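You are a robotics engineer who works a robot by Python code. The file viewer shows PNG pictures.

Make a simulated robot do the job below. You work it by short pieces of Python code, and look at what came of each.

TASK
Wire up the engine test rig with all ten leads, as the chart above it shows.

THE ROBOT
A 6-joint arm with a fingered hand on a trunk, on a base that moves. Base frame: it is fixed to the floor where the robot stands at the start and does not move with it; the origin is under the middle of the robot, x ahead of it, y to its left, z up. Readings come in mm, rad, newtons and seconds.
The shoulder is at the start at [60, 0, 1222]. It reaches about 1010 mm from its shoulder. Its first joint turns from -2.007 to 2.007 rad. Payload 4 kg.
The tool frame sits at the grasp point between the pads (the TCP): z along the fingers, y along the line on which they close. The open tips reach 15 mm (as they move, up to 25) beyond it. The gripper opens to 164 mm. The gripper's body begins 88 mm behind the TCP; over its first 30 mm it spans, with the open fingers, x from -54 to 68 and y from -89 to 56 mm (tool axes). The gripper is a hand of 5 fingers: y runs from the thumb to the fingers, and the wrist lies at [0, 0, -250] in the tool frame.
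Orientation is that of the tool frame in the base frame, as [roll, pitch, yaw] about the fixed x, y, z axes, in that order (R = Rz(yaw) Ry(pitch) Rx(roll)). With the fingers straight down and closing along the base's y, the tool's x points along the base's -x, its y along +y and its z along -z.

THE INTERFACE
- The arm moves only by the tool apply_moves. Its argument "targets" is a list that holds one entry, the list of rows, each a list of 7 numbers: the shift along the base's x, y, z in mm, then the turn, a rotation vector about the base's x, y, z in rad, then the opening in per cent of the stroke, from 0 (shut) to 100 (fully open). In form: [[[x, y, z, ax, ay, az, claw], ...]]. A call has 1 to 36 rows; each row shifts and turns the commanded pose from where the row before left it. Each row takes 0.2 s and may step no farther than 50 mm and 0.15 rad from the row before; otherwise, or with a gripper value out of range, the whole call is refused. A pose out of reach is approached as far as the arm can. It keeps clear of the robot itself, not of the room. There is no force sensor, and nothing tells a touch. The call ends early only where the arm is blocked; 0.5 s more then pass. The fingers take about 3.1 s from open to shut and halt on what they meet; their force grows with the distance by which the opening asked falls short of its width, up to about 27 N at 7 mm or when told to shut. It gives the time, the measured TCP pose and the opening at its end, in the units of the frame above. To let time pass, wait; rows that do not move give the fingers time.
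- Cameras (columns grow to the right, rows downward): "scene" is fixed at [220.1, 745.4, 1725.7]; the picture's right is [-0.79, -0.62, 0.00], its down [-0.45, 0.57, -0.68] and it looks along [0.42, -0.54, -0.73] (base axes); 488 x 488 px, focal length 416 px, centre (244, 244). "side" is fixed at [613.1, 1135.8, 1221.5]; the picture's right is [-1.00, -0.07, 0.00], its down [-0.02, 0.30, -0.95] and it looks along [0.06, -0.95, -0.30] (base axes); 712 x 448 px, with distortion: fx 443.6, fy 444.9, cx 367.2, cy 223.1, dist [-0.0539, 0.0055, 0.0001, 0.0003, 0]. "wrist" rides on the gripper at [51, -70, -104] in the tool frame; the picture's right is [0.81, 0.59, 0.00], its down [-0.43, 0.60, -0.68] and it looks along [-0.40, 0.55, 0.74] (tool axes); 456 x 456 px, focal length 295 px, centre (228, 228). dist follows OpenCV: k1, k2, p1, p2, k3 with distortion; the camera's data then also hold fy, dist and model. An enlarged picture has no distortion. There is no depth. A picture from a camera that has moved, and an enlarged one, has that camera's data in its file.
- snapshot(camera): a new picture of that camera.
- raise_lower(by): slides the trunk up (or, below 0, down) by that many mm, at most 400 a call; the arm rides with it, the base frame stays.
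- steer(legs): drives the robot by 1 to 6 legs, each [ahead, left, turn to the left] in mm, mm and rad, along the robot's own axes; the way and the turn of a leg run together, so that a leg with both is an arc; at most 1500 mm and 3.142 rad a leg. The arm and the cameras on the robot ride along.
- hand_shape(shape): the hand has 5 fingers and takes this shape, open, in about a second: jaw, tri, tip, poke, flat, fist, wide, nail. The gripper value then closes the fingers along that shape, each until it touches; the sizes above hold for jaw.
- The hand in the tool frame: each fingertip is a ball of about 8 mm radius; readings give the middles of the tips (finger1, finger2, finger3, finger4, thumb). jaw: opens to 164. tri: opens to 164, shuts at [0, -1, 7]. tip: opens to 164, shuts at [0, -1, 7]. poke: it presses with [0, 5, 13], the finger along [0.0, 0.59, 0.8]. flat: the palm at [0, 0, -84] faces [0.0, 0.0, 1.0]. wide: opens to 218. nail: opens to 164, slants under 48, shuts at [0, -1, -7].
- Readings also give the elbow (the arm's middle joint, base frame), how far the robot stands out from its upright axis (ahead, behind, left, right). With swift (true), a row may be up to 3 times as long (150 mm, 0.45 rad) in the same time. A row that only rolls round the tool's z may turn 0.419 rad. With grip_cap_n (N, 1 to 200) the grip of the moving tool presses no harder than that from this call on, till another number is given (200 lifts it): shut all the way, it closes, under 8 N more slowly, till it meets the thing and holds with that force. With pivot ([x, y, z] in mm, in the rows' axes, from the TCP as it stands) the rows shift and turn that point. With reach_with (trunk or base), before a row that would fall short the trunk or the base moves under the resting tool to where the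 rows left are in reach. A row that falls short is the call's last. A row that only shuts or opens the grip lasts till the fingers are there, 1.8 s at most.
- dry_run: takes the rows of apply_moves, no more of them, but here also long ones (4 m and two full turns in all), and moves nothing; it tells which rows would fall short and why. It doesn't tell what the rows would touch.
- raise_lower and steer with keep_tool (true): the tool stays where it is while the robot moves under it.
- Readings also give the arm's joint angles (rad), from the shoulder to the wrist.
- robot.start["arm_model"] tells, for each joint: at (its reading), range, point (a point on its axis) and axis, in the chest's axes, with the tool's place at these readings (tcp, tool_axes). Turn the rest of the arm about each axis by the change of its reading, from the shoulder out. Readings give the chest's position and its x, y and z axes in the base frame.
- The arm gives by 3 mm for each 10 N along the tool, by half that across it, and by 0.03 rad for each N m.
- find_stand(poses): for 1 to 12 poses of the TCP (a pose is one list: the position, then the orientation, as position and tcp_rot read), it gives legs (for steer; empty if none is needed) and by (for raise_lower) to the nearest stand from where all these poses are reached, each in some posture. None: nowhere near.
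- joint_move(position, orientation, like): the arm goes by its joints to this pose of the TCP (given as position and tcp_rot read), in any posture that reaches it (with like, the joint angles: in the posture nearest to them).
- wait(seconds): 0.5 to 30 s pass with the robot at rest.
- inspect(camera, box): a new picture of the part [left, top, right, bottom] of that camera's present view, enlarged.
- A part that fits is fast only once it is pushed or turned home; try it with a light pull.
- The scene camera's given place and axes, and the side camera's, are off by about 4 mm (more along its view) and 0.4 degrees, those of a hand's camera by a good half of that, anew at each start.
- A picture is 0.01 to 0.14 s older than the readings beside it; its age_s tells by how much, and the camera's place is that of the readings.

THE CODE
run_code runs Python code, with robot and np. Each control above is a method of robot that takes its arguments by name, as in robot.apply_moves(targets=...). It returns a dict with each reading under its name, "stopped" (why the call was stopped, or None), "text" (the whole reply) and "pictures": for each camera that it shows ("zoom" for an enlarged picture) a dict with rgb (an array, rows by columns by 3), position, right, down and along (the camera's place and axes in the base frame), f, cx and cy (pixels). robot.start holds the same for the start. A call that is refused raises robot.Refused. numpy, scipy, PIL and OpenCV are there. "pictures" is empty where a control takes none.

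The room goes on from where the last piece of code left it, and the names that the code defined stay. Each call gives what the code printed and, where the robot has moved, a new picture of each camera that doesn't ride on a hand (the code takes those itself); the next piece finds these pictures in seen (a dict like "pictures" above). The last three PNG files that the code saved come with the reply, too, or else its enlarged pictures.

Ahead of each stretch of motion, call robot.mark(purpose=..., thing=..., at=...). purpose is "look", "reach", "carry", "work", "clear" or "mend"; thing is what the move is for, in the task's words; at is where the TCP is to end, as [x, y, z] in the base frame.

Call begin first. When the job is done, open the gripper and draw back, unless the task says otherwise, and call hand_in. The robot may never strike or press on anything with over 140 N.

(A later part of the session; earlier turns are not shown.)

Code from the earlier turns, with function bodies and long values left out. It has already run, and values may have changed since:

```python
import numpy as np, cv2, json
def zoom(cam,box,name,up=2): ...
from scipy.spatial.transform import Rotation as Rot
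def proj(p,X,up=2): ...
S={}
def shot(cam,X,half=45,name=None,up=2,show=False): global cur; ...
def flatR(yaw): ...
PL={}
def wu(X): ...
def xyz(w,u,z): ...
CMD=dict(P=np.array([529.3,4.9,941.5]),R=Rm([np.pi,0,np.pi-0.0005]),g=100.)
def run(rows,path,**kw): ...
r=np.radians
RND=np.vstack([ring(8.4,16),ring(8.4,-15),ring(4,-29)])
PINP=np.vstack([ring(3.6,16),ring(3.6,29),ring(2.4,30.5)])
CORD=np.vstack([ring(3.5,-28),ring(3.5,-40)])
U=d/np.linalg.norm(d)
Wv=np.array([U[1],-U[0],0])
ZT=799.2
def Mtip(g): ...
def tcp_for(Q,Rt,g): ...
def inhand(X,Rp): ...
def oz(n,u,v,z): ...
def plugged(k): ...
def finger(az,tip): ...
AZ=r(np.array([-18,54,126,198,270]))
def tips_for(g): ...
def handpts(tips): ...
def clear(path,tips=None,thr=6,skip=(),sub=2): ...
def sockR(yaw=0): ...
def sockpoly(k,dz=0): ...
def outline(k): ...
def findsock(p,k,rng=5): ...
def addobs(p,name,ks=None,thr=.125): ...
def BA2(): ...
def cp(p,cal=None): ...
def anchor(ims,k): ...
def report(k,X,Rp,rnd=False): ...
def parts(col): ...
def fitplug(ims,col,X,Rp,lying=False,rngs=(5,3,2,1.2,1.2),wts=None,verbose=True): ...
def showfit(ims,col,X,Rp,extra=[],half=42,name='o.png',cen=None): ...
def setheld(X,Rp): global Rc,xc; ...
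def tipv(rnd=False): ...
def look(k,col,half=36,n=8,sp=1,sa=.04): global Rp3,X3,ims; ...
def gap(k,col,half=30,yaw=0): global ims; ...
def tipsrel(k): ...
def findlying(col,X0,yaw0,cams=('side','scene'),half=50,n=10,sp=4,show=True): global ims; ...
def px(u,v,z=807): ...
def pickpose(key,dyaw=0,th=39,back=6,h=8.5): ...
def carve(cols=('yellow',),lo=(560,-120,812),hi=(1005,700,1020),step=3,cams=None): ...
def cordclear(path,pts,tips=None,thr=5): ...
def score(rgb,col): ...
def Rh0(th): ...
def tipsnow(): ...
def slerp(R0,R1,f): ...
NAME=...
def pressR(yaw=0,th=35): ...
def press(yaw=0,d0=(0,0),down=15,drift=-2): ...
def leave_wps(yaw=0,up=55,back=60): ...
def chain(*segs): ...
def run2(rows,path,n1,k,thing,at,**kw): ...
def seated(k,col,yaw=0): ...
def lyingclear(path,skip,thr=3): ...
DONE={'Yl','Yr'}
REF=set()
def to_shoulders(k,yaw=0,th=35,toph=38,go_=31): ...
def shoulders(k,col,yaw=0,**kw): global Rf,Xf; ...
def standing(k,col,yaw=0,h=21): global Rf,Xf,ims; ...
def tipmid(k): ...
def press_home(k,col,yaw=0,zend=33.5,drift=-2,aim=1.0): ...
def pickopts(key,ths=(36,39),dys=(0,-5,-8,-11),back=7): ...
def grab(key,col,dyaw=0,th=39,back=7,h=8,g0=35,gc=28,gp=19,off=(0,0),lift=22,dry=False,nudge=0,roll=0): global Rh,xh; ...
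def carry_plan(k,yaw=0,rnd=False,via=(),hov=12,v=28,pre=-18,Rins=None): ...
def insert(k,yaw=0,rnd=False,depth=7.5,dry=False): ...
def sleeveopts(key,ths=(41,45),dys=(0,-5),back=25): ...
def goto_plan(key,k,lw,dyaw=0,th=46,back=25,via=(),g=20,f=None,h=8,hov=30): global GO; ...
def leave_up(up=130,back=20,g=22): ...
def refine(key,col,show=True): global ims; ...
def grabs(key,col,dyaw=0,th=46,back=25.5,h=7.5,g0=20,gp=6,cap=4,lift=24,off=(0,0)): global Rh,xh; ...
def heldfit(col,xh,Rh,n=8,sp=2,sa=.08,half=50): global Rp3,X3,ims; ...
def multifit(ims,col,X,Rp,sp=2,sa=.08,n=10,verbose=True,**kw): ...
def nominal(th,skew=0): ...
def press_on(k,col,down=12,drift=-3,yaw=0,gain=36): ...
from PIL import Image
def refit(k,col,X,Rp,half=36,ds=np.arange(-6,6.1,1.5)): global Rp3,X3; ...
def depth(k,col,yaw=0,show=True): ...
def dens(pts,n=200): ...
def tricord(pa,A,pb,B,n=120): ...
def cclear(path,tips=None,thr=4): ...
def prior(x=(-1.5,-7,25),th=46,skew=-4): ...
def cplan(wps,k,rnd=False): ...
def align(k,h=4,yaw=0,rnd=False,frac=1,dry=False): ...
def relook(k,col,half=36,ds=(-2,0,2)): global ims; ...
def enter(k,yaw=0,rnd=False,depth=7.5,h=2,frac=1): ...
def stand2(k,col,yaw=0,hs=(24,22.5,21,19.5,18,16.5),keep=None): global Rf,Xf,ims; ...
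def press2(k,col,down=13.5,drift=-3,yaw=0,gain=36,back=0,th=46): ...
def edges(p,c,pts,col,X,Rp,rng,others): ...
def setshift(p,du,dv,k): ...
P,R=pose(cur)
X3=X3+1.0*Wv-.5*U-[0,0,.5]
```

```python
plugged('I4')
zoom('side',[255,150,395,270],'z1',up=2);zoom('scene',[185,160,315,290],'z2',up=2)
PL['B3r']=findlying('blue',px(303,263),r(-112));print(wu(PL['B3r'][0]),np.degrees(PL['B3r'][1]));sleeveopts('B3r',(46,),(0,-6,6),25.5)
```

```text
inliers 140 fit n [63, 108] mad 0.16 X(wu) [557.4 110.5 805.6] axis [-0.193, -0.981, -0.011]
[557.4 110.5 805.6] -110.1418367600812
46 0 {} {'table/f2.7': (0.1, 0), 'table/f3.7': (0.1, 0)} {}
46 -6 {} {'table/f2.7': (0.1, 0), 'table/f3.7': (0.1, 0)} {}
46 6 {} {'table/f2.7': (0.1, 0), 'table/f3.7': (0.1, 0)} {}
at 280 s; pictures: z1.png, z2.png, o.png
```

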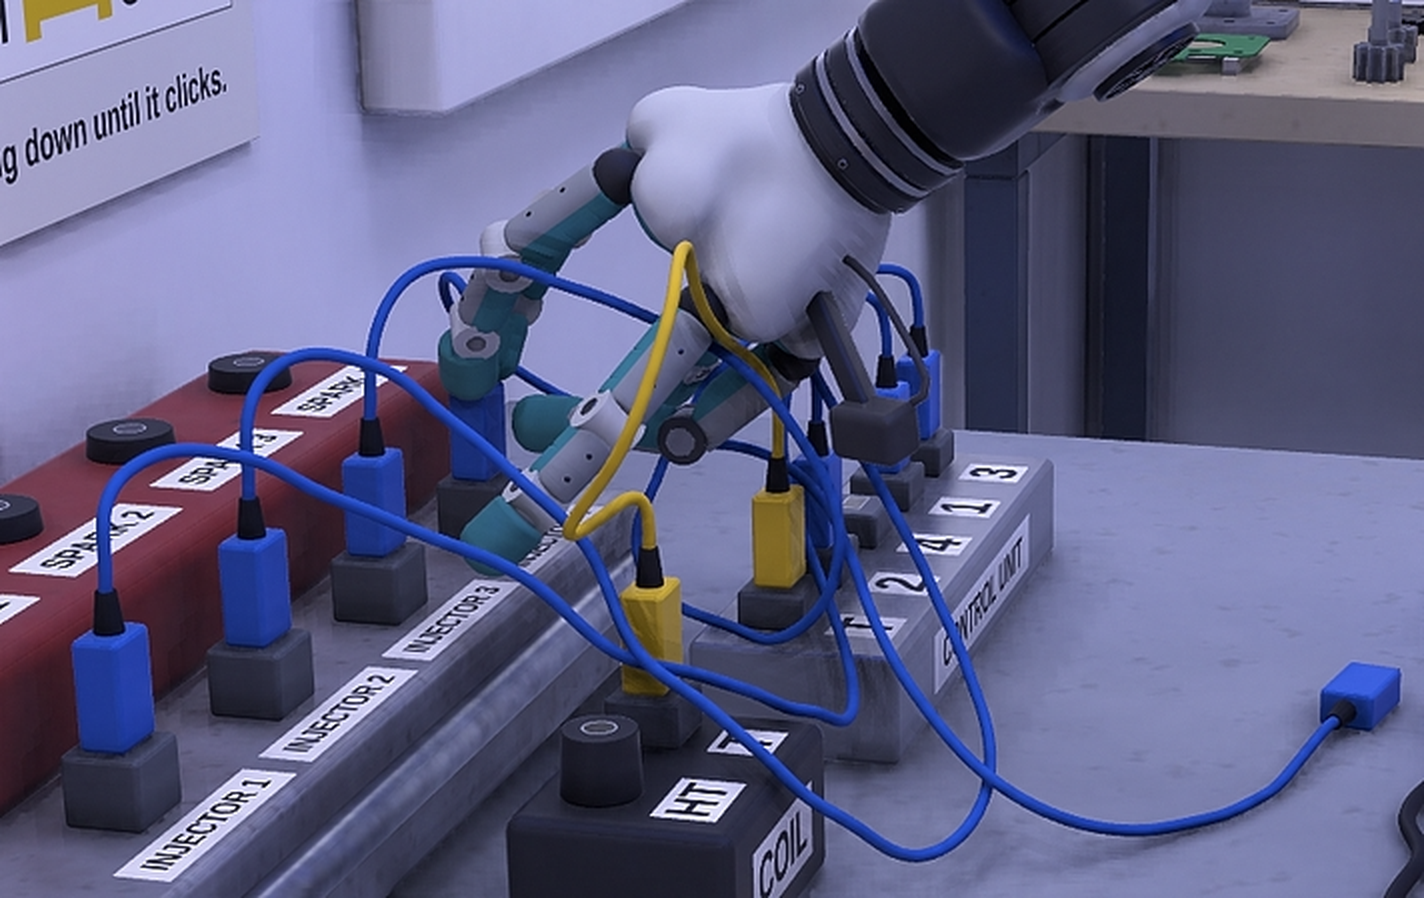

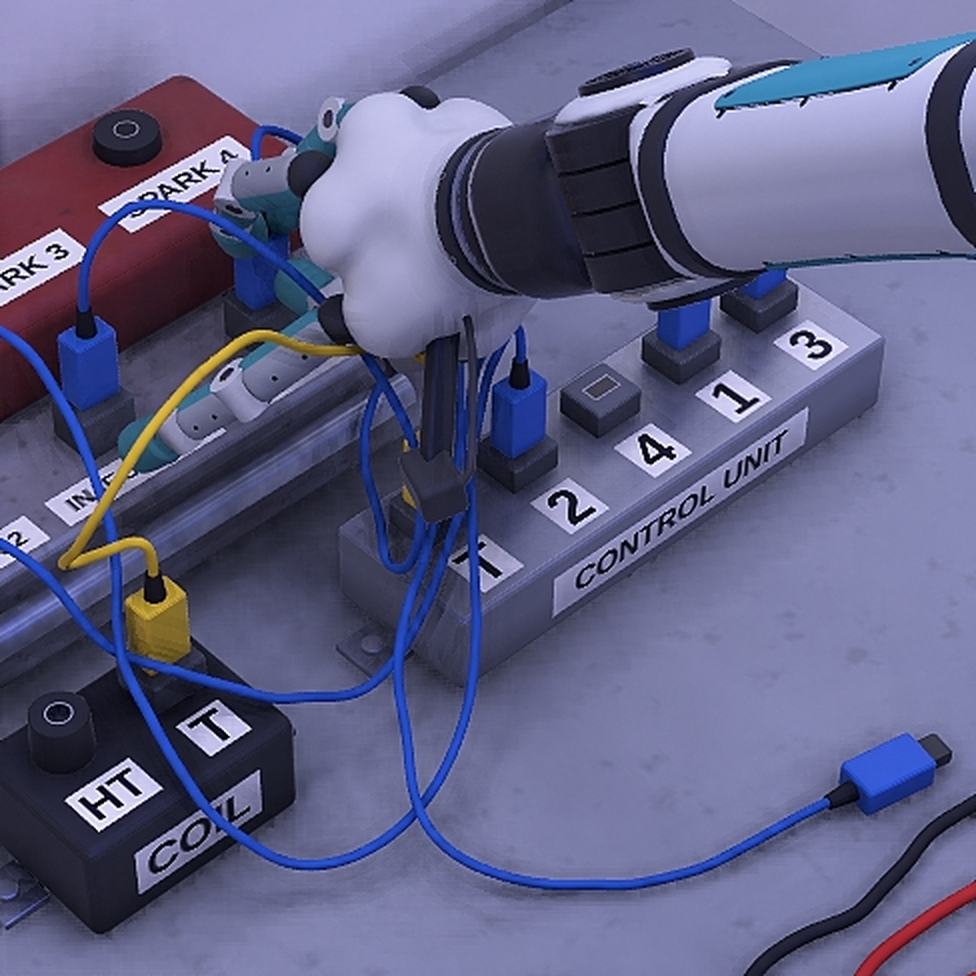

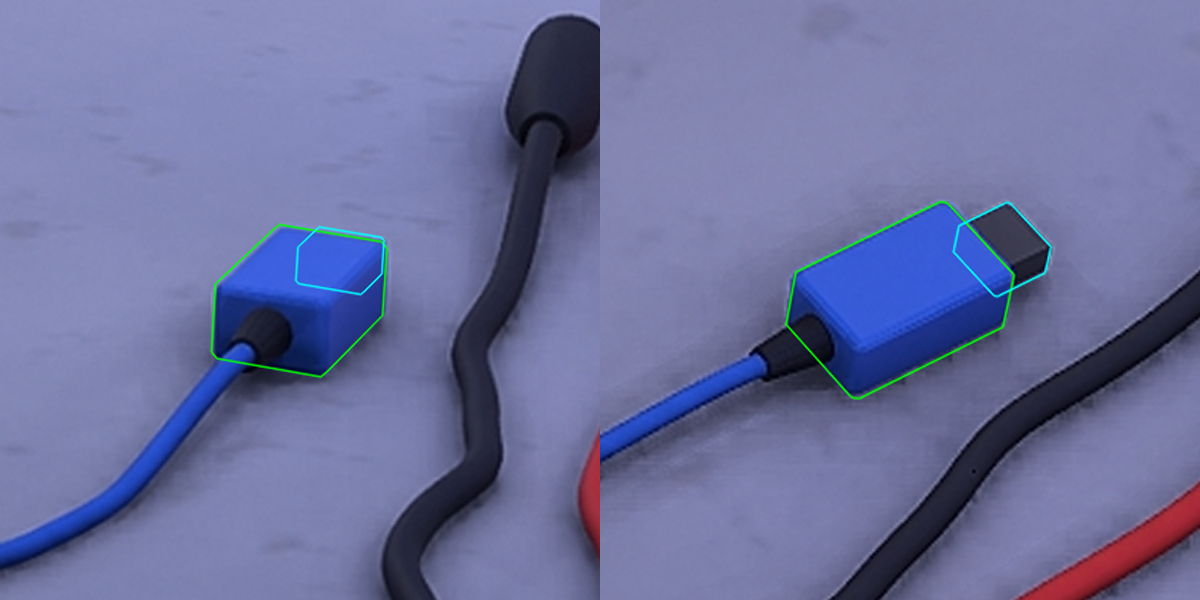

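```python
lw=leave_up(125,12);lw[-1]=(lw[-1][0]-18*U,)+lw[-1][1:]
path=goto_plan('B3r','I4',lw,dyaw=2,via=[xyz(760,125,1050),xyz(635,120,1000)],f=[.03,.4]);print(cclear(path))
```

```text
29 {} | pick {} {} every row is in reach
{'B1/f1': (-9.4, 1), 'B1/palm': (-8.9, 0), 'Y/f1': (-9.5, 1), 'Y/f5': (2.9, 0), 'Y/palm': (-7.6, 0)}
at 280 s; pictures: scene, side
```

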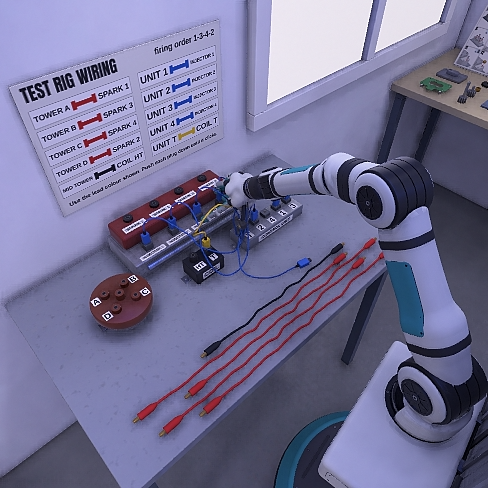

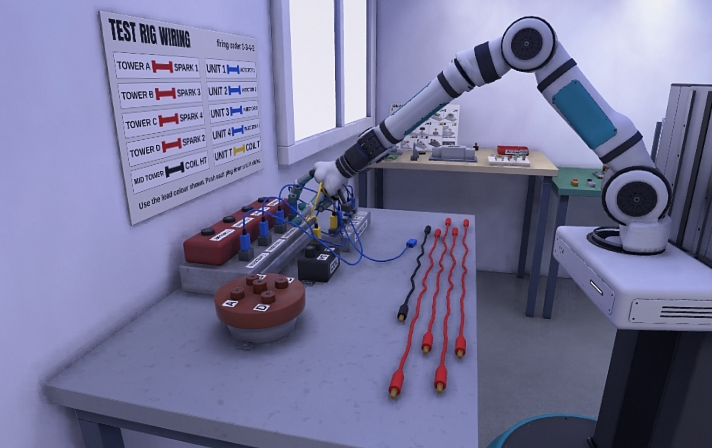

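```python
run2(*GO);refine('B3r','blue')
for k,c in(('I4','blue'),('I3','blue'),('UT','yellow')): depth(k,c,show=False)
```

```text
t 282.3 err [-3.3  0.2 -0.1] [0.17, -0.02, -0.09] w 34.6
t 287.6 err [-2.5 -0.7  2.3] [0.07, -0.21, 0.06] w 32.4
inliers 98 fit n [98] mad 0.09 X(wu) [557.7 111.1 806.1] axis [-0.193, -0.981, -0.024]
  moved [0.3 0.6 0.5] -110.2 roll -5.1
fit n [70, 58] mad 0.07 X(wu) [868.1 159.1 898.3] axis [-0.021, 0.038, -0.999]
I4 tip-socket (w,u,z) [ -0.6   1.  -10.6] lean w,u deg [-1.2  2.2] yaw 2.1
fit n [72, 72] mad 0.07 X(wu) [868.1 248.8 898.6] axis [-0.015, 0.048, -0.999]
I3 tip-socket (w,u,z) [ -0.4   1.2 -10.3] lean w,u deg [-0.9  2.7] yaw 2.5
fit n [65, 18] mad 0.11 X(wu) [755.  168.9 869.5] axis [-0.032, 0.119, -0.992]
UT tip-socket (w,u,z) [  0.1   1.9 -11.1] lean w,u deg [-1.8  6.8] yaw 6.3
at 288 s; pictures: scene, side, o.png
```

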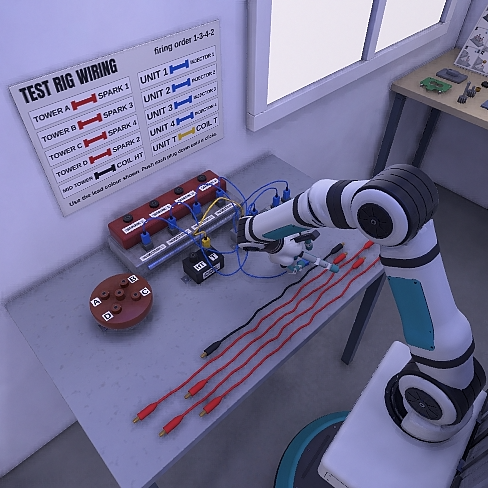

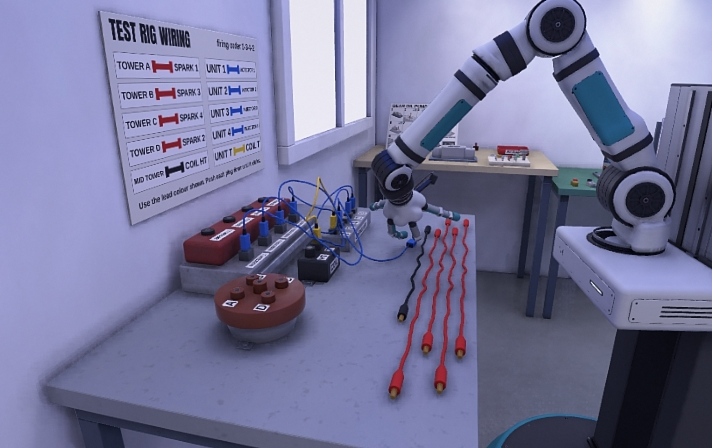

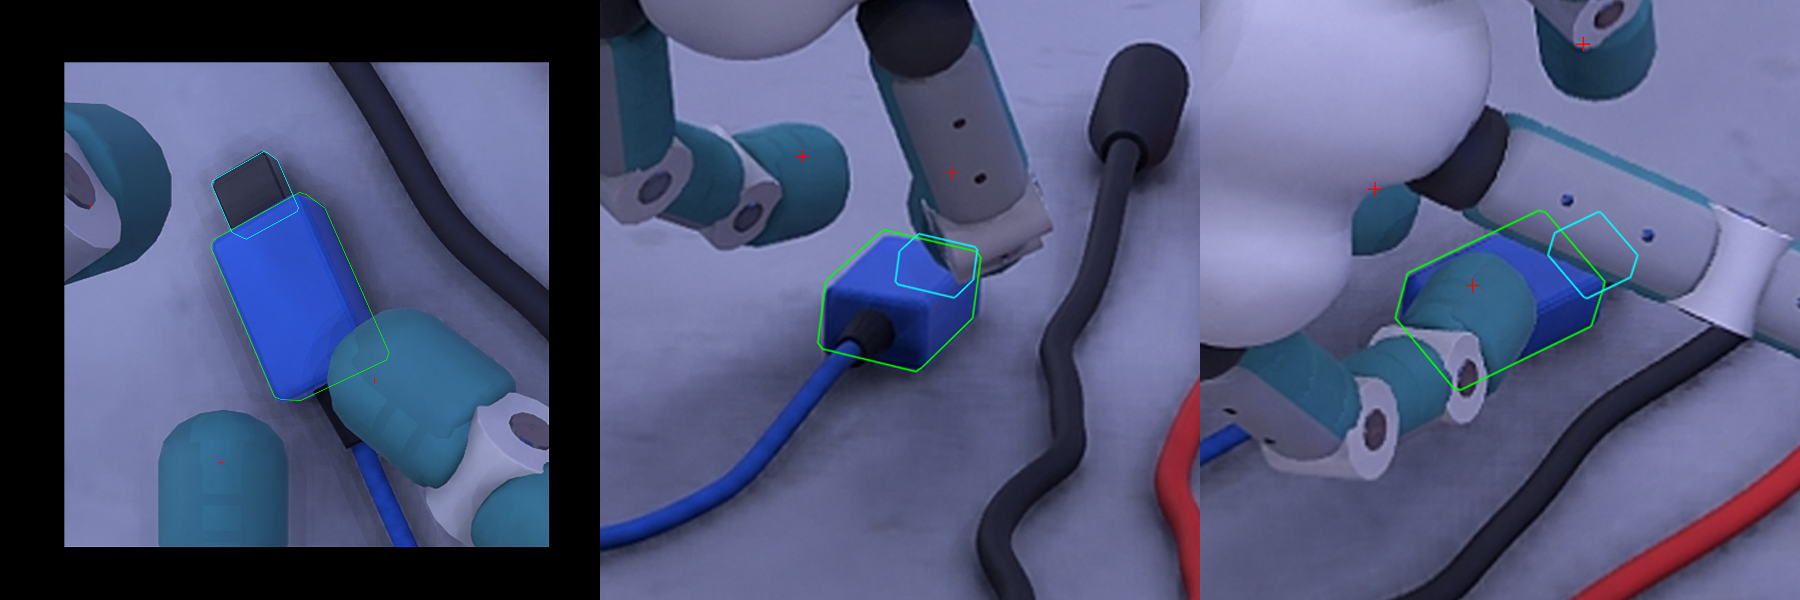

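```python
grabs('B3r','blue',dyaw=2)
```

```text
clear {} {}
t 289.9 err [-1.3  0.7  2. ] [0.07, -0.21, -0.03] w 14.4
t 291.1 err [-3.1  0.2  0.6] [0.07, -0.21, 0.08] w 13.1
[[98.6, -32.0, 1.2], [10.6, 9.7, 6.5], [-9.0, 9.7, 6.1], [-97.6, -32.3, 0.2], [-0.2, -10.1, 3.8]]
inliers 118 fit n [79, 10, 42] mad 0.1 X(wu) [556.7 110.1 830.4] axis [-0.207, -0.978, 0.017]
wrist shift [-0.3  2.8 -0.6]
in hand [ 0.9 -7.2 26.8] theta 47.1 skew 2.9 width axis [0.99, 0.1, 0.03] tips in plug [[10.7, -4.4, -25.7], [-8.8, -2.9, -26.9], [-2.1, -18.7, -13.6]]
at 291 s; pictures: scene, side, o.png
```

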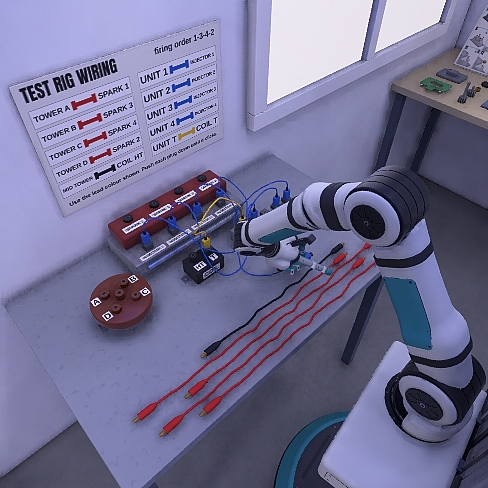

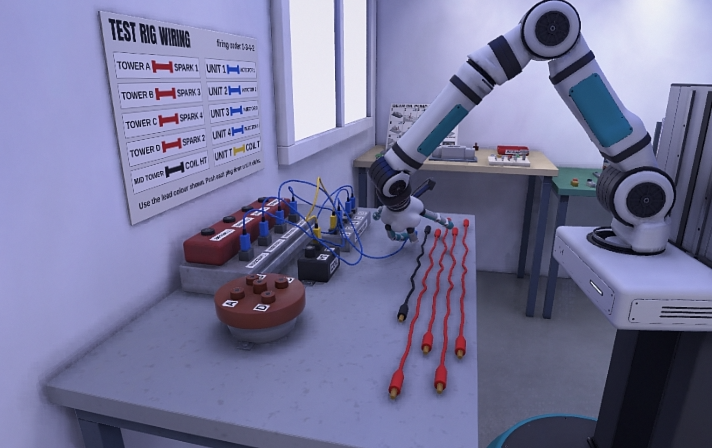

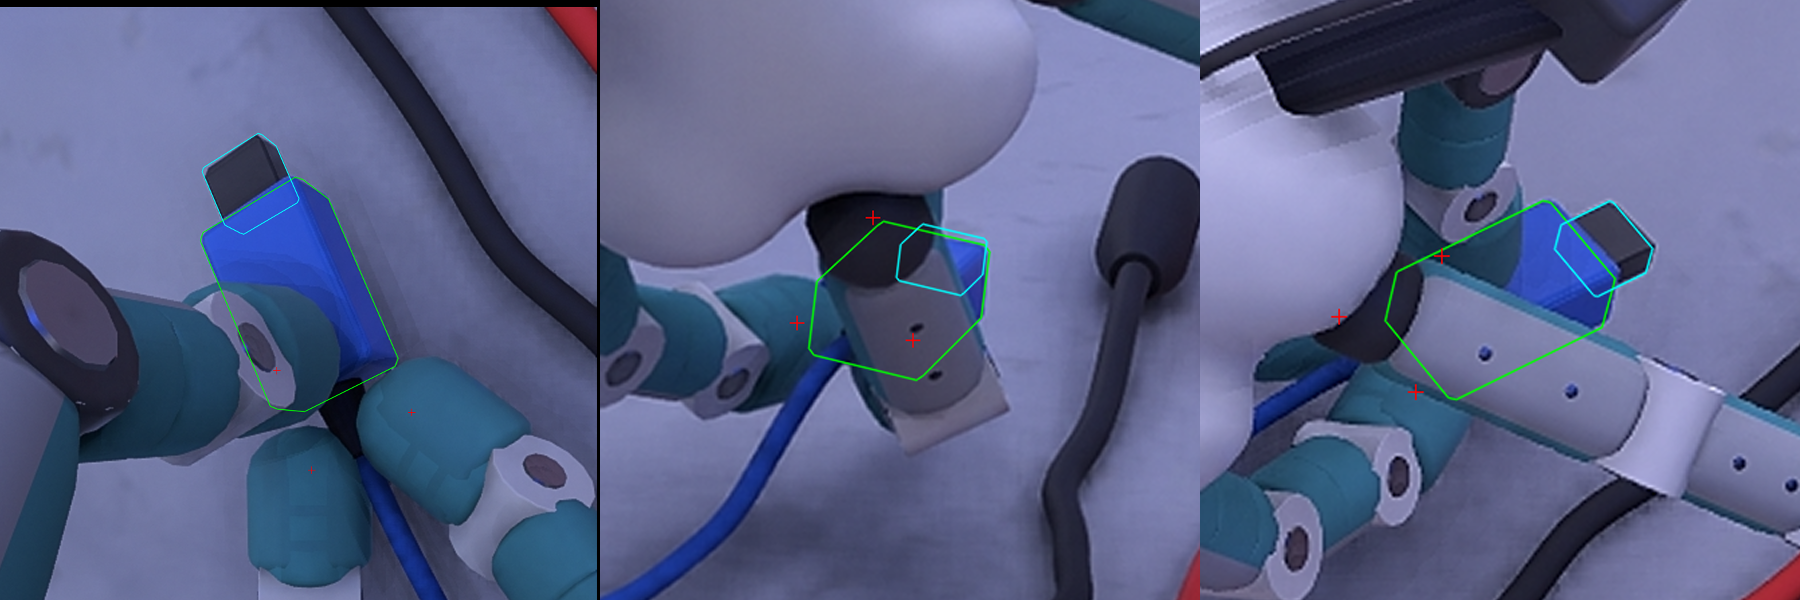

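```python
prior((-1,-8.5,24.5),48,-1);Rins=sockR()@Rc.T;R0=CMD['R']
rows,path=cplan([(xyz(560,75,885),slerp(R0,Rins,.17),None,22),(xyz(635,62,895),slerp(R0,Rins,.75),None,22),(xyz(705,72,877),Rins,None,18),(S['U4']+[0,0,13],Rins,None,13)],'U4')
run(rows,path);relook('U4','blue',ds=(-3,0,3))
```

```text
21 rows; path {} {} | home {}
every row is in reach
t 295.9 err [-1.8 -0.9 -0.3] [0.32, 0.12, -0.01] w 13.0
wrist [-1.3 -1.4] 0.2; side [-0.3  0. ] 0.1; scene no socket; 
inliers 75 fit n [81] mad 0.05 X(wu) [754.8  68.6 892.4] axis [-0.004, -0.015, -1.0]
-3 [70, 32, 42] [752.1  69.2 893.5] | 0 [70, 32, 42] [752.1  69.2 893.5] | 3 [70, 32, 42] [752.1  69.2 893.5] | 
in hand [-2.  -9.4 24.5] theta 47.0 skew -2.1 width axis [0.99, -0.1, -0.06] tips in plug [[10.3, 0.1, -27.4], [-7.4, -1.3, -26.2], [3.0, -15.4, -13.7]]
tip-socket (w,u,z) [-1.4 -5.3 12.7] lean w,u deg [ 0.7 -0.7] yaw 6.4
at 296 s; pictures: scene, side, o.png
```

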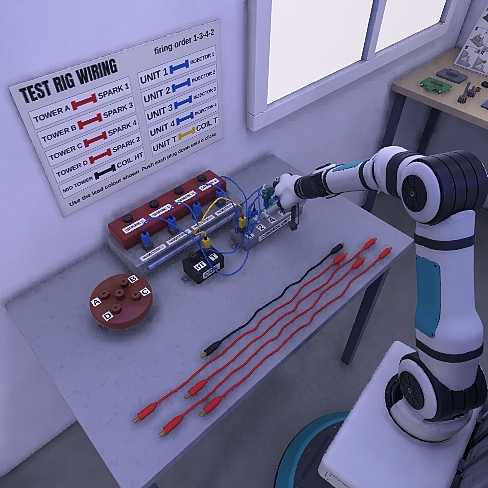

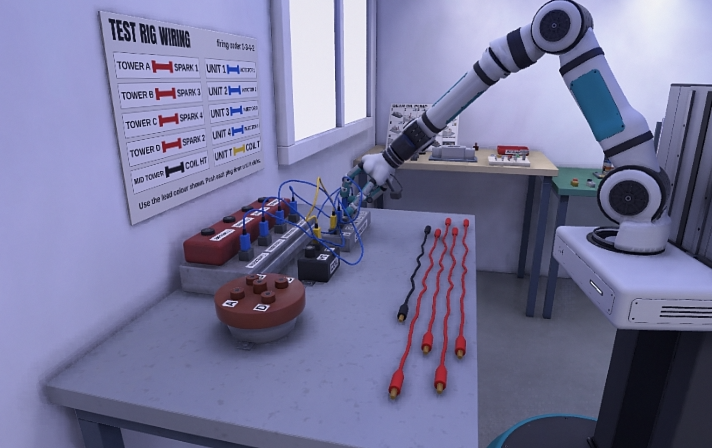

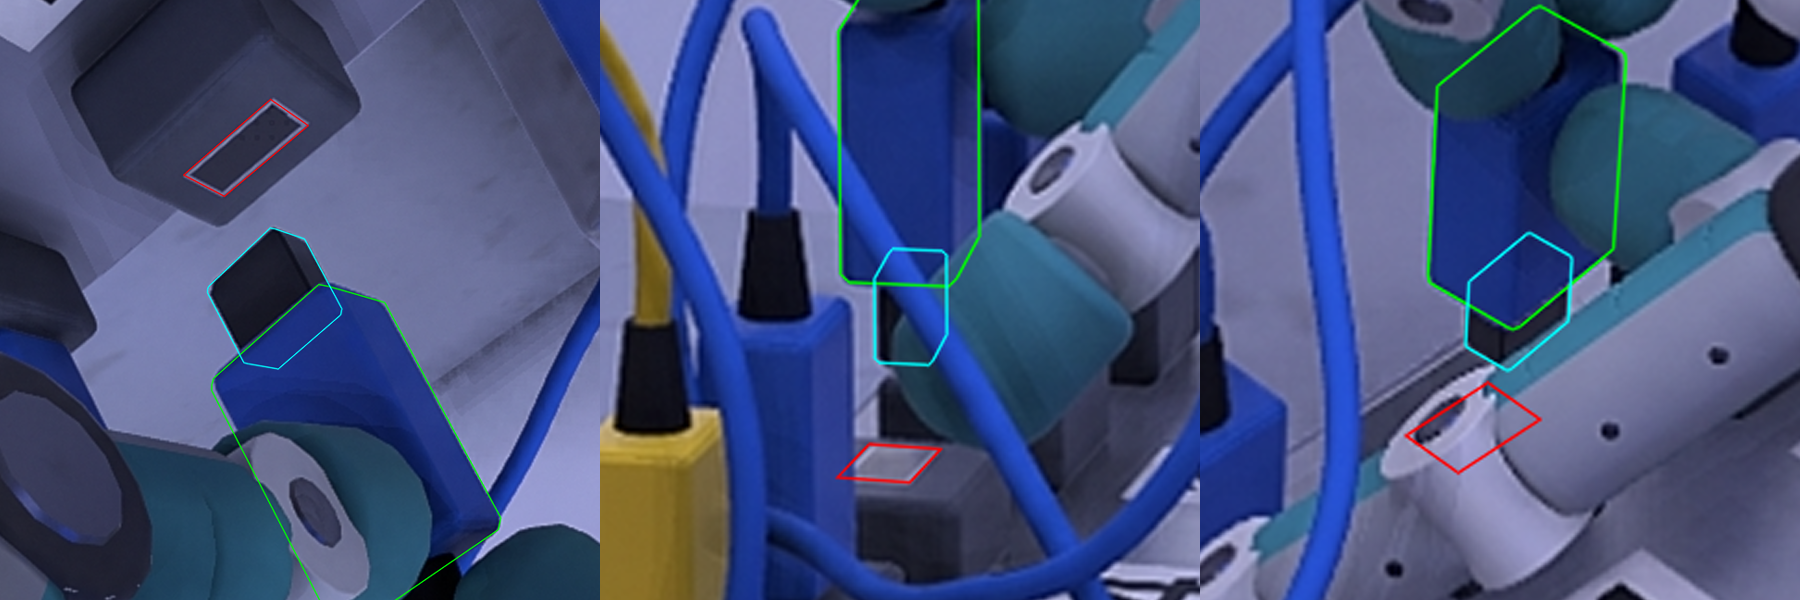

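```python
robot.mark(purpose='work',thing='push plug into '+NAME['U4'],at=(S['U4']+[0,0,35]).round(0).tolist())
align('U4',h=4,frac=.7);relook('U4','blue')
```

```text
clear {} home {}
t 296.9 err [-2.4 -1.5  0.3] [0.06, 0.05, -0.02] w 13.0
wrist [ 0.6 -2. ] 0.15; side no socket; scene no socket; 
inliers 78 fit n [83] mad 0.05 X(wu) [755.6  73.2 884.1] axis [-0.02, -0.007, -1.0]
-2 [77, 22, 30] [753.8  73.8 884.6] | 0 [77, 22, 30] [753.9  73.8 884.6] | 2 [77, 21, 30] [753.9  73.8 884.6] | 
in hand [-1.5 -9.8 25.4] theta 46.3 skew -2.5 width axis [1.0, -0.04, 0.02] tips in plug [[9.5, -0.9, -28.4], [-8.3, -0.7, -27.0], [1.0, -15.8, -14.7]]
tip-socket (w,u,z) [ 0.4 -0.9  3.8] lean w,u deg [ 1. -1.] yaw -3.4
at 297 s; pictures: scene, side, o.png
```

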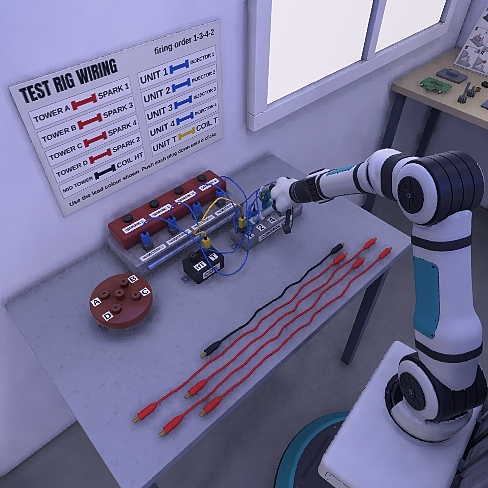

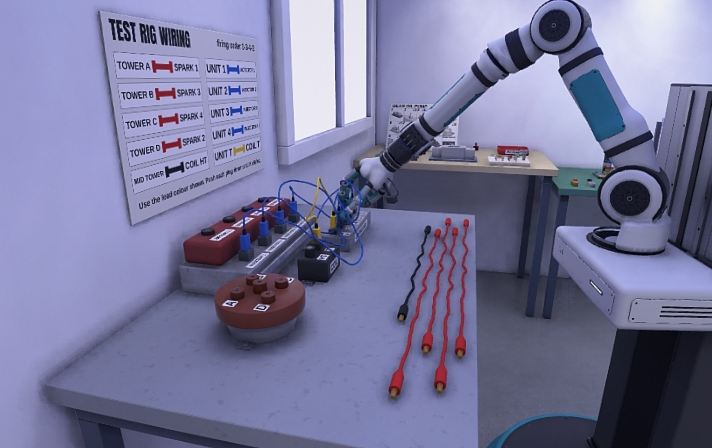

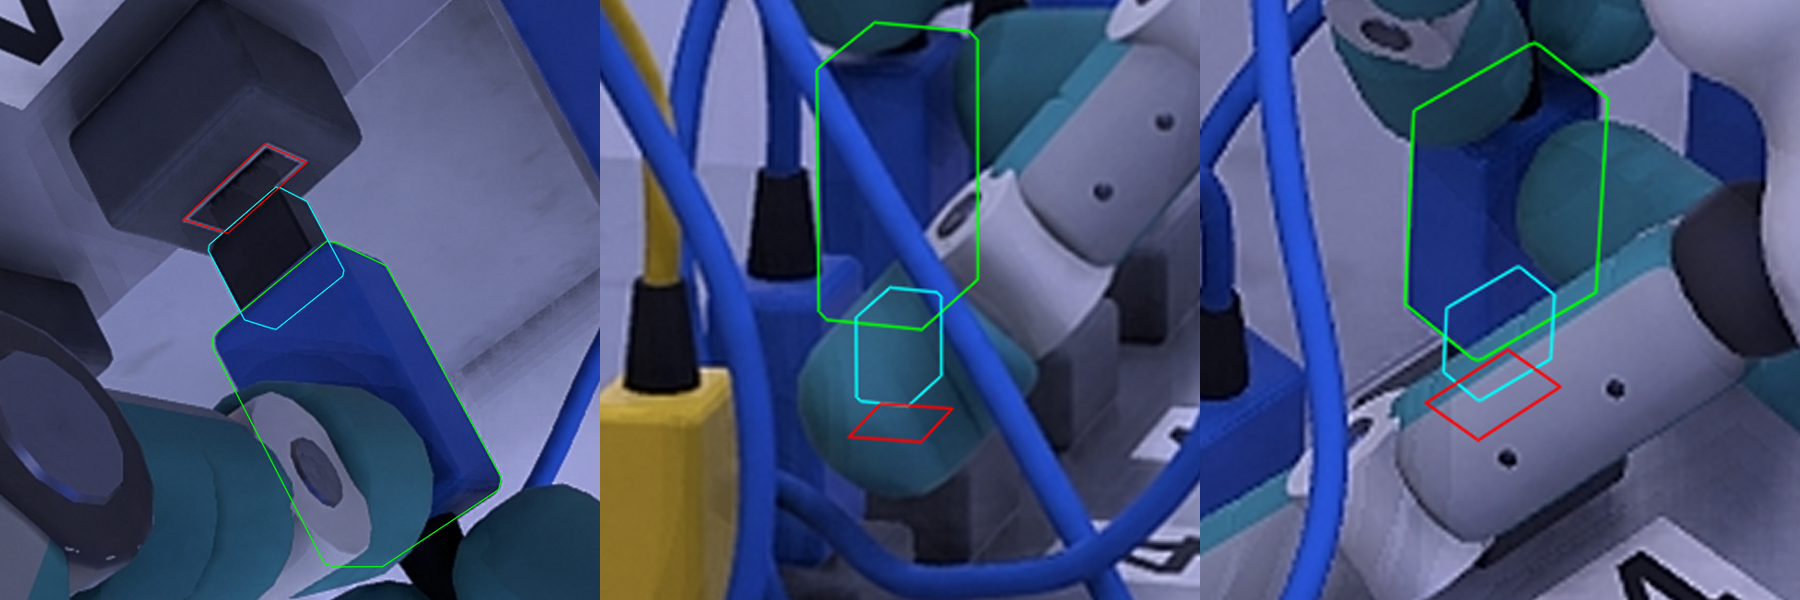

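```python
enter('U4',frac=.7);stand2('U4','blue')
```

```text
clear {}
t 298.4 err [-1.4 -0.7  1.2] [0.11, 0.06, -0.27] w 13.1
[40, 15, 11] tip-socket (w,u,z) [ 1.6 -1.5 -3.1] lean w,u deg [ 1.5 -1.8] yaw -5.9
tips rel [[-28.9, 101.0, 24.6], [0.8, 11.2, 48.9], [0.6, -7.7, 48.8], [-36.9, -93.5, 17.4], [-15.3, 2.5, 35.0]]
at 298 s; pictures: scene, side, o.png
```

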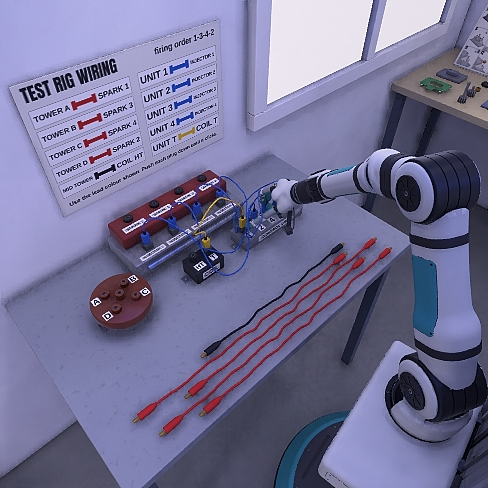

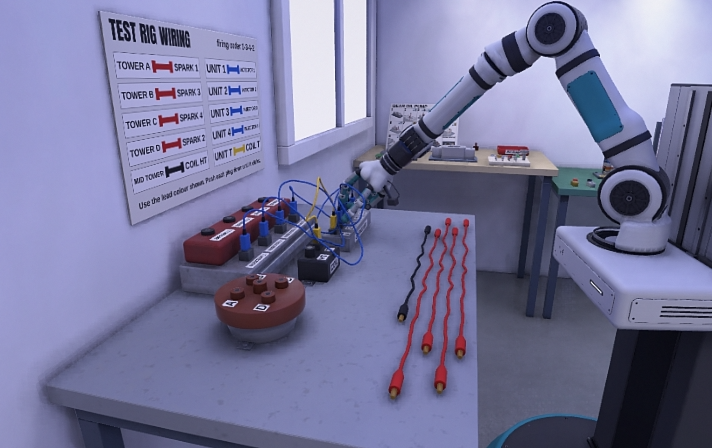

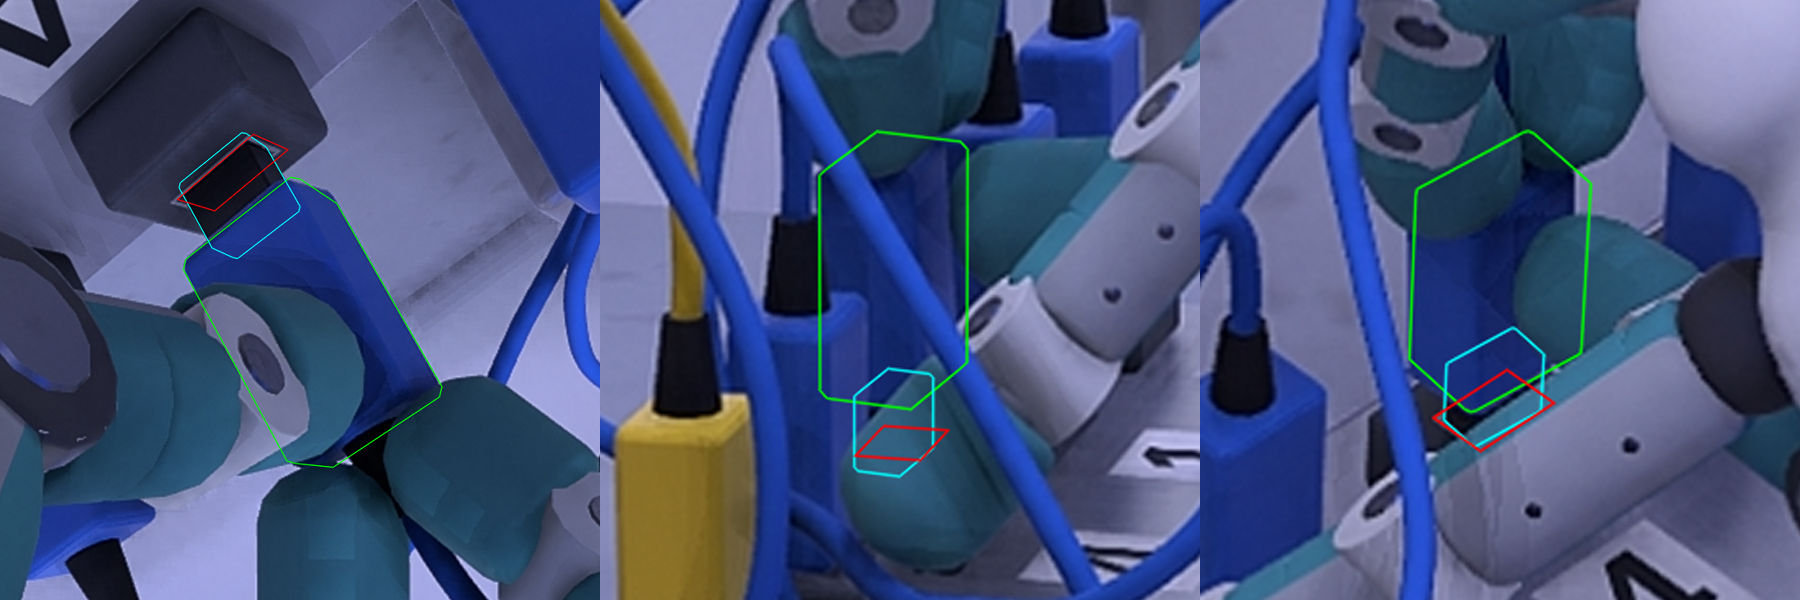

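```python
press2('U4','blue',down=15,drift=-6.5,gain=0)
```

```text
{}
t 300.4 err [-1.4 -0.5  5.7] [0.11, -0.52, -0.23] w 13.8
[33, 5, 12] tip-socket (w,u,z) [ -0.9   0.5 -11. ] lean w,u deg [-2.4  0.5] yaw -0.2
tips rel [[-35.3, 101.2, 14.1], [-3.5, 12.1, 39.9], [-3.0, -7.7, 39.5], [-43.1, -93.3, 6.5], [-21.7, 2.7, 24.4]]
at 300 s; pictures: scene, side, o.png
```

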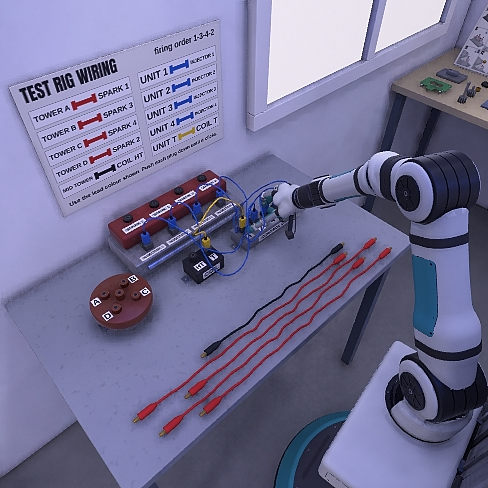

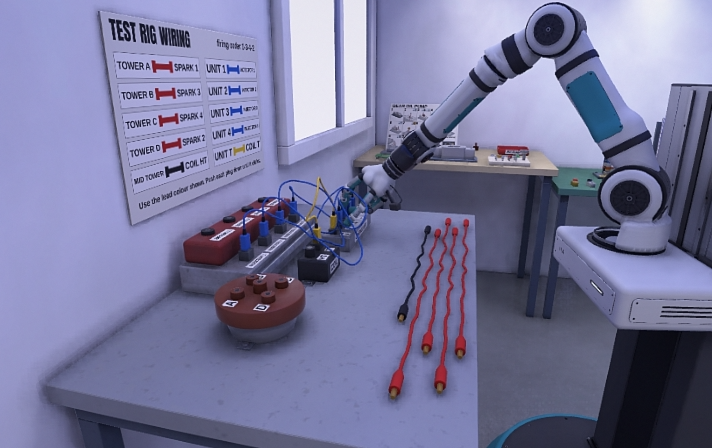

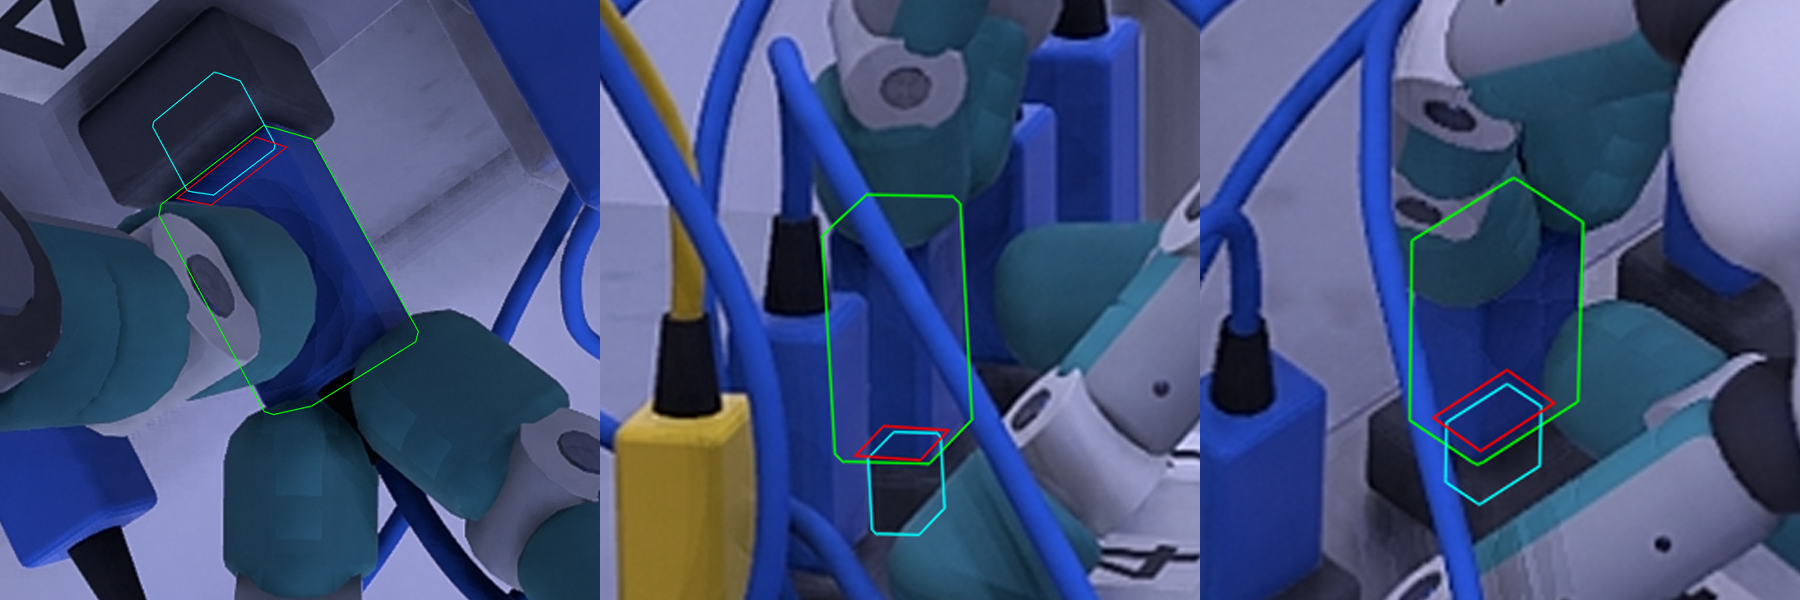

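```python
plugged('U4')
def prof(P_): 
    z=np.unique(P_[:,2].round(2));return [(float(a),round(float(np.hypot(*P_[np.abs(P_[:,2]-a)<.01,:2].T).max()),2)) for a in z]
print(prof(RND),prof(PINP),prof(CORD));out=[]
for k in ['Kr','R1r','R2r','R3r','R4r','Kl','R1l','R2l','R3l','R4l']:
    X,yw=PL[k];col='black' if k[0]=='K' else 'red'
    if k not in REF: X=X-16*flatR(yw)[:,2];X[2]=ZT+8.4
    PL[k]=findlying(col,X,yw,n=6,sp=2);REF.add(k);print(k,wu(PL[k][0]),round(np.degrees(PL[k][1]),1));out.append(np.array(Image.open('o.png').resize((700,350))))
Image.fromarray(np.vstack([np.hstack([out[0],out[5]]),np.hstack([out[1],out[6]]),np.hstack([out[2],out[8]])])).save('o.png')
```

```text
[(-29.0, 4.0), (-15.0, 8.4), (16.0, 8.4)] [(16.0, 3.6), (29.0, 3.6), (30.5, 2.4)] [(-40.0, 3.5), (-28.0, 3.5)]
inliers 154 fit n [58, 108] mad 0.17 X(wu) [525.4  -7.9 806.8] axis [-0.011, -1.0, 0.011]
Kr [525.4  -7.9 806.8] -99.7
inliers 139 fit n [57, 112] mad 0.11 X(wu) [494.8  18.2 807.6] axis [-0.034, -0.999, 0.043]
R1r [494.8  18.2 807.6] -101.0
inliers 148 fit n [61, 104] mad 0.2 X(wu) [471.2 -97.  807.2] axis [-0.009, -1.0, 0.015]
R2r [471.2 -97.  807.2] -99.6
inliers 139 fit n [59, 110] mad 0.1 X(wu) [447.3  -7.3 807.3] axis [-0.009, -0.999, 0.043]
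R3r [447.3  -7.3 807.3] -99.6
inliers 141 fit n [55, 106] mad 0.1 X(wu) [417.2 -96.6 807.5] axis [-0.012, -0.999, 0.037]
R4r [417.2 -96.6 807.5] -99.7
inliers 192 fit n [78, 129] mad 0.17 X(wu) [525.4 485.8 807. ] axis [0.01, 0.999, -0.034]
Kl [525.4 485.8 807. ] 80.4
inliers 196 fit n [95, 143] mad 0.15 X(wu) [504.8 691.  806.8] axis [0.026, 0.999, -0.047]
R1l [504.8 691.  806.8] 79.5
inliers 189 fit n [84, 135] mad 0.18 X(wu) [471.5 575.9 806.9] axis [0.008, 0.999, -0.041]
R2l [471.5 575.9 806.9] 80.5
inliers 199 fit n [94, 140] mad 0.2 X(wu) [443.4 665.7 806.8] axis [0.001, 0.999, -0.045]
R3l [443.4 665.7 806.8] 80.9
inliers 191 fit n [85, 135] mad 0.18 X(wu) [417.6 575.9 806.7] axis [0.005, 0.999, -0.041]
R4l [417.6 575.9 806.7] 80.7
at 300 s; pictures: o.png
```

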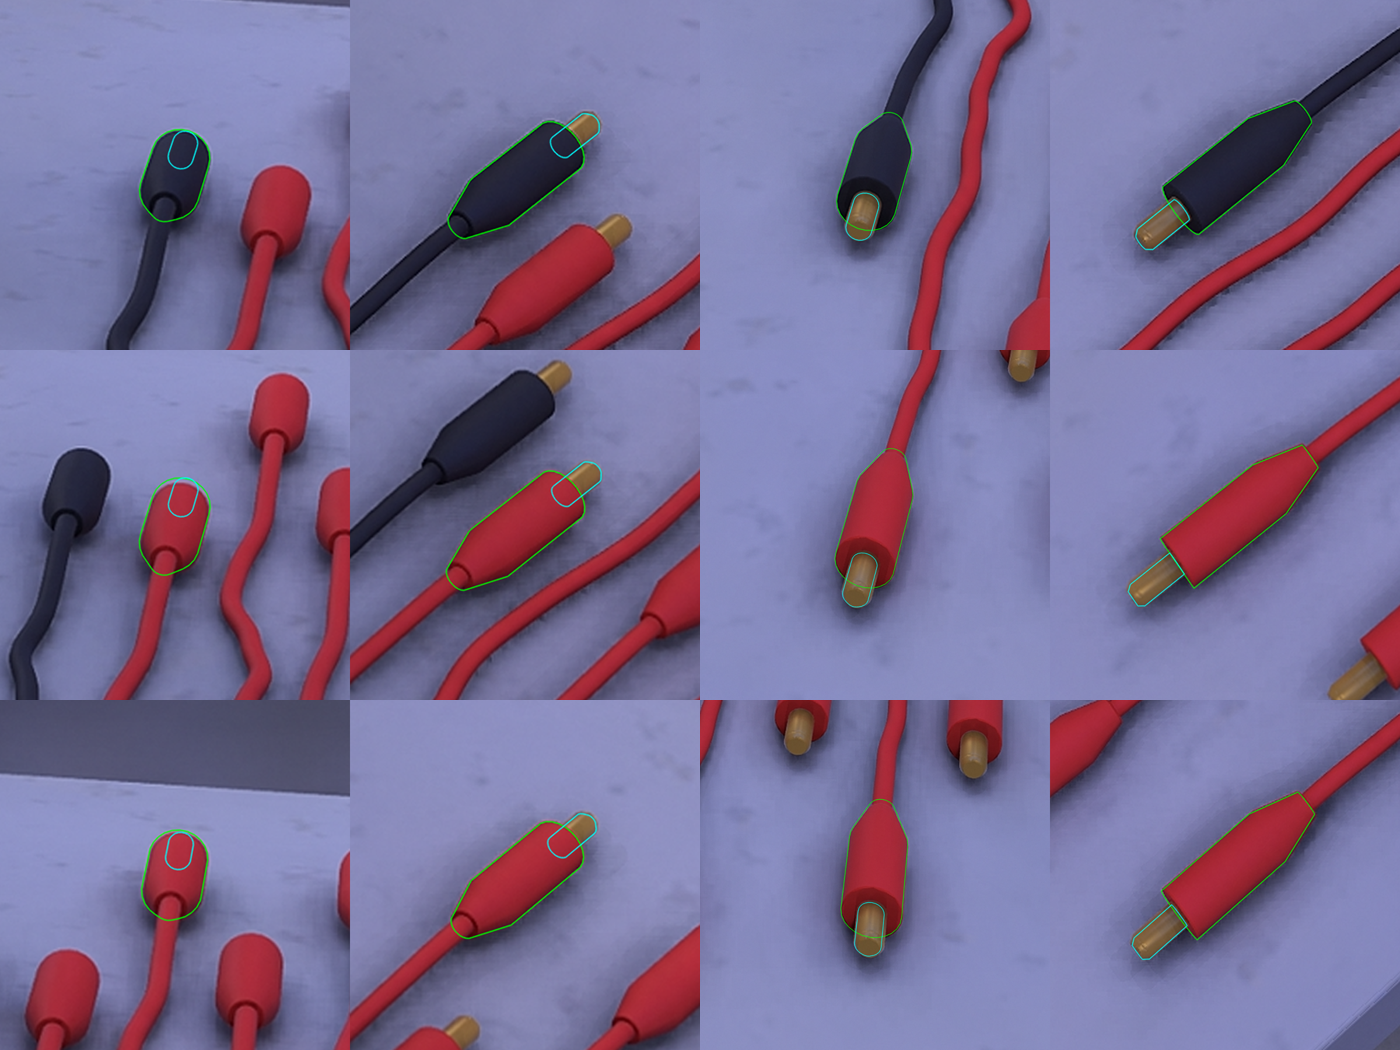

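```python
from scipy.ndimage import distance_transform_edt
def topmap(key,half=75,res=.5,show=False,name='t.png'):
    "cord middle points round a lying plug, from the scene camera"
    X=PL[key][0]-45*flatR(PL[key][1])[:,2];p=shot('scene',X,half*1.15);c=cp(p);w0,u0,_=wu(X)
    gw,gu=np.meshgrid(w0-np.arange(-half,half,res),u0-np.arange(-half,half,res),indexing='ij');G=gw[...,None]*Wv+gu[...,None]*U+[0,0,ZT+3]
    uv=proj(c,G.reshape(-1,3),1).reshape(gw.shape+(2,))-.5
    im=cv2.remap(p['rgb'],uv[...,0].astype(np.float32),uv[...,1].astype(np.float32),cv2.INTER_LINEAR,borderValue=(128,128,160)).astype(float)
    m=(im[...,0]>im[...,2]+25)|(im.max(-1)<70);d=distance_transform_edt(m)*res;pts=G[d>2.4]
    keep=np.ones(len(pts),bool)
    for k,(Xk,yw) in PL.items():
        if k[0] in 'RK' and k not in DONE:
            L=(pts-Xk)@flatR(yw);keep&=~((np.abs(L[:,0])<(15 if k!=key else 15))&(L[:,2]>-34)&(L[:,2]<38))
    if show: Image.fromarray(im.astype(np.uint8)).resize((900,900),Image.BICUBIC).save(name)
    return pts[keep][::3]
def dround(q,X,yw):
    L=(q-X)@flatR(yw);rr=np.hypot(L[:,0],L[:,1]);zs=np.arange(-29,30.6,1.);R_=np.where(zs>16,3.6,np.interp(zs,[-29,-15,16],[4,8.2,8.2]))
    return np.hypot(np.maximum(rr[:,None]-R_,0),L[:,2:3]-zs).min(1)
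def fine(tips):
    q=[];nm=[]
    for i in(1,2):
        f=np.array(finger(AZ[i],np.array(tips[i],float)))
        for s in np.arange(2,7.01,.25): j=min(int(s),6);q.append(f[j]+(f[j+1]-f[j])*(s-j));nm.append('f%d.%.1f'%(i+1,s))
    return np.array(q),nm
def roundopts(key,ths=(46,50),dys=(0,-6,6),back=27,gs=(23,15),pts=None):
    pts=topmap(key) if pts is None else pts;L=(pts-PL[key][0])@flatR(PL[key][1]);own=np.abs(L[:,0])<9
    for th_ in ths:
        for dy in dys:
            Q,Rt=pickpose(key,dy,th_,back,8);o={}
            for g in gs:
                q,nm=fine(tips_for(g));q=q@Rt.T+tcp_for(Q,Rt,g)
                ob={k:dround(q,*PL[k])-8.5 for k in PL if k[0] in 'RK' and k not in DONE and k!=key}
                if (~own).any(): ob['cord']=np.linalg.norm(q[:,None]-pts[~own][None],axis=2).min(1)-11
                for k,d in ob.items():
                    if d.min()<3: o[k+str(g)]=(round(float(d.min()),1),nm[d.argmin()])
            print(th_,dy,o,clear([(tcp_for(Q,Rt,gs[0]),Rt,gs[0]),(tcp_for(Q,Rt,gs[1]),Rt,gs[1])],None,7,skip=('table',),sub=1))
pts=topmap('Kr',show=True);roundopts('Kr',(46,51),(0,-6,-12,-18),pts=pts)
zoom('side',[285,150,415,270],'z1',up=2);zoom('scene',[185,160,315,290],'z2',up=2);
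```

```text
46 0 {'R1r23': (-8.4, 'f2.5.0'), 'cord23': (0.6, 'f2.4.5'), 'R1r15': (-5.9, 'f2.5.0'), 'cord15': (0.5, 'f2.4.5')} {}
46 -6 {'R1r23': (-6.4, 'f2.5.0'), 'cord23': (0.3, 'f2.4.5'), 'R1r15': (-3.2, 'f2.5.0'), 'cord15': (0.9, 'f2.4.5')} {}
46 -12 {'R1r23': (-4.0, 'f2.6.0'), 'cord23': (0.7, 'f2.4.8'), 'R1r15': (-0.6, 'f2.5.8'), 'cord15': (2.6, 'f2.4.5')} {}
46 -18 {'R1r23': (-2.1, 'f2.6.2'), 'cord23': (2.2, 'f2.4.8'), 'R1r15': (1.2, 'f2.6.0')} {}
51 0 {'R1r23': (-8.3, 'f2.5.2'), 'R1r15': (-5.5, 'f2.5.0'), 'cord15': (2.8, 'f2.4.5')} {}
51 -6 {'R1r23': (-6.0, 'f2.5.2'), 'cord23': (2.3, 'f2.4.8'), 'R1r15': (-2.9, 'f2.5.0')} {}
51 -12 {'R1r23': (-3.9, 'f2.6.0'), 'cord23': (2.5, 'f2.4.8'), 'R1r15': (-0.6, 'f2.5.8')} {}
51 -18 {'R1r23': (-2.1, 'f2.6.2'), 'R1r15': (1.2, 'f2.6.0')} {}
at 300 s; pictures: t.png, z1.png, z2.png
```

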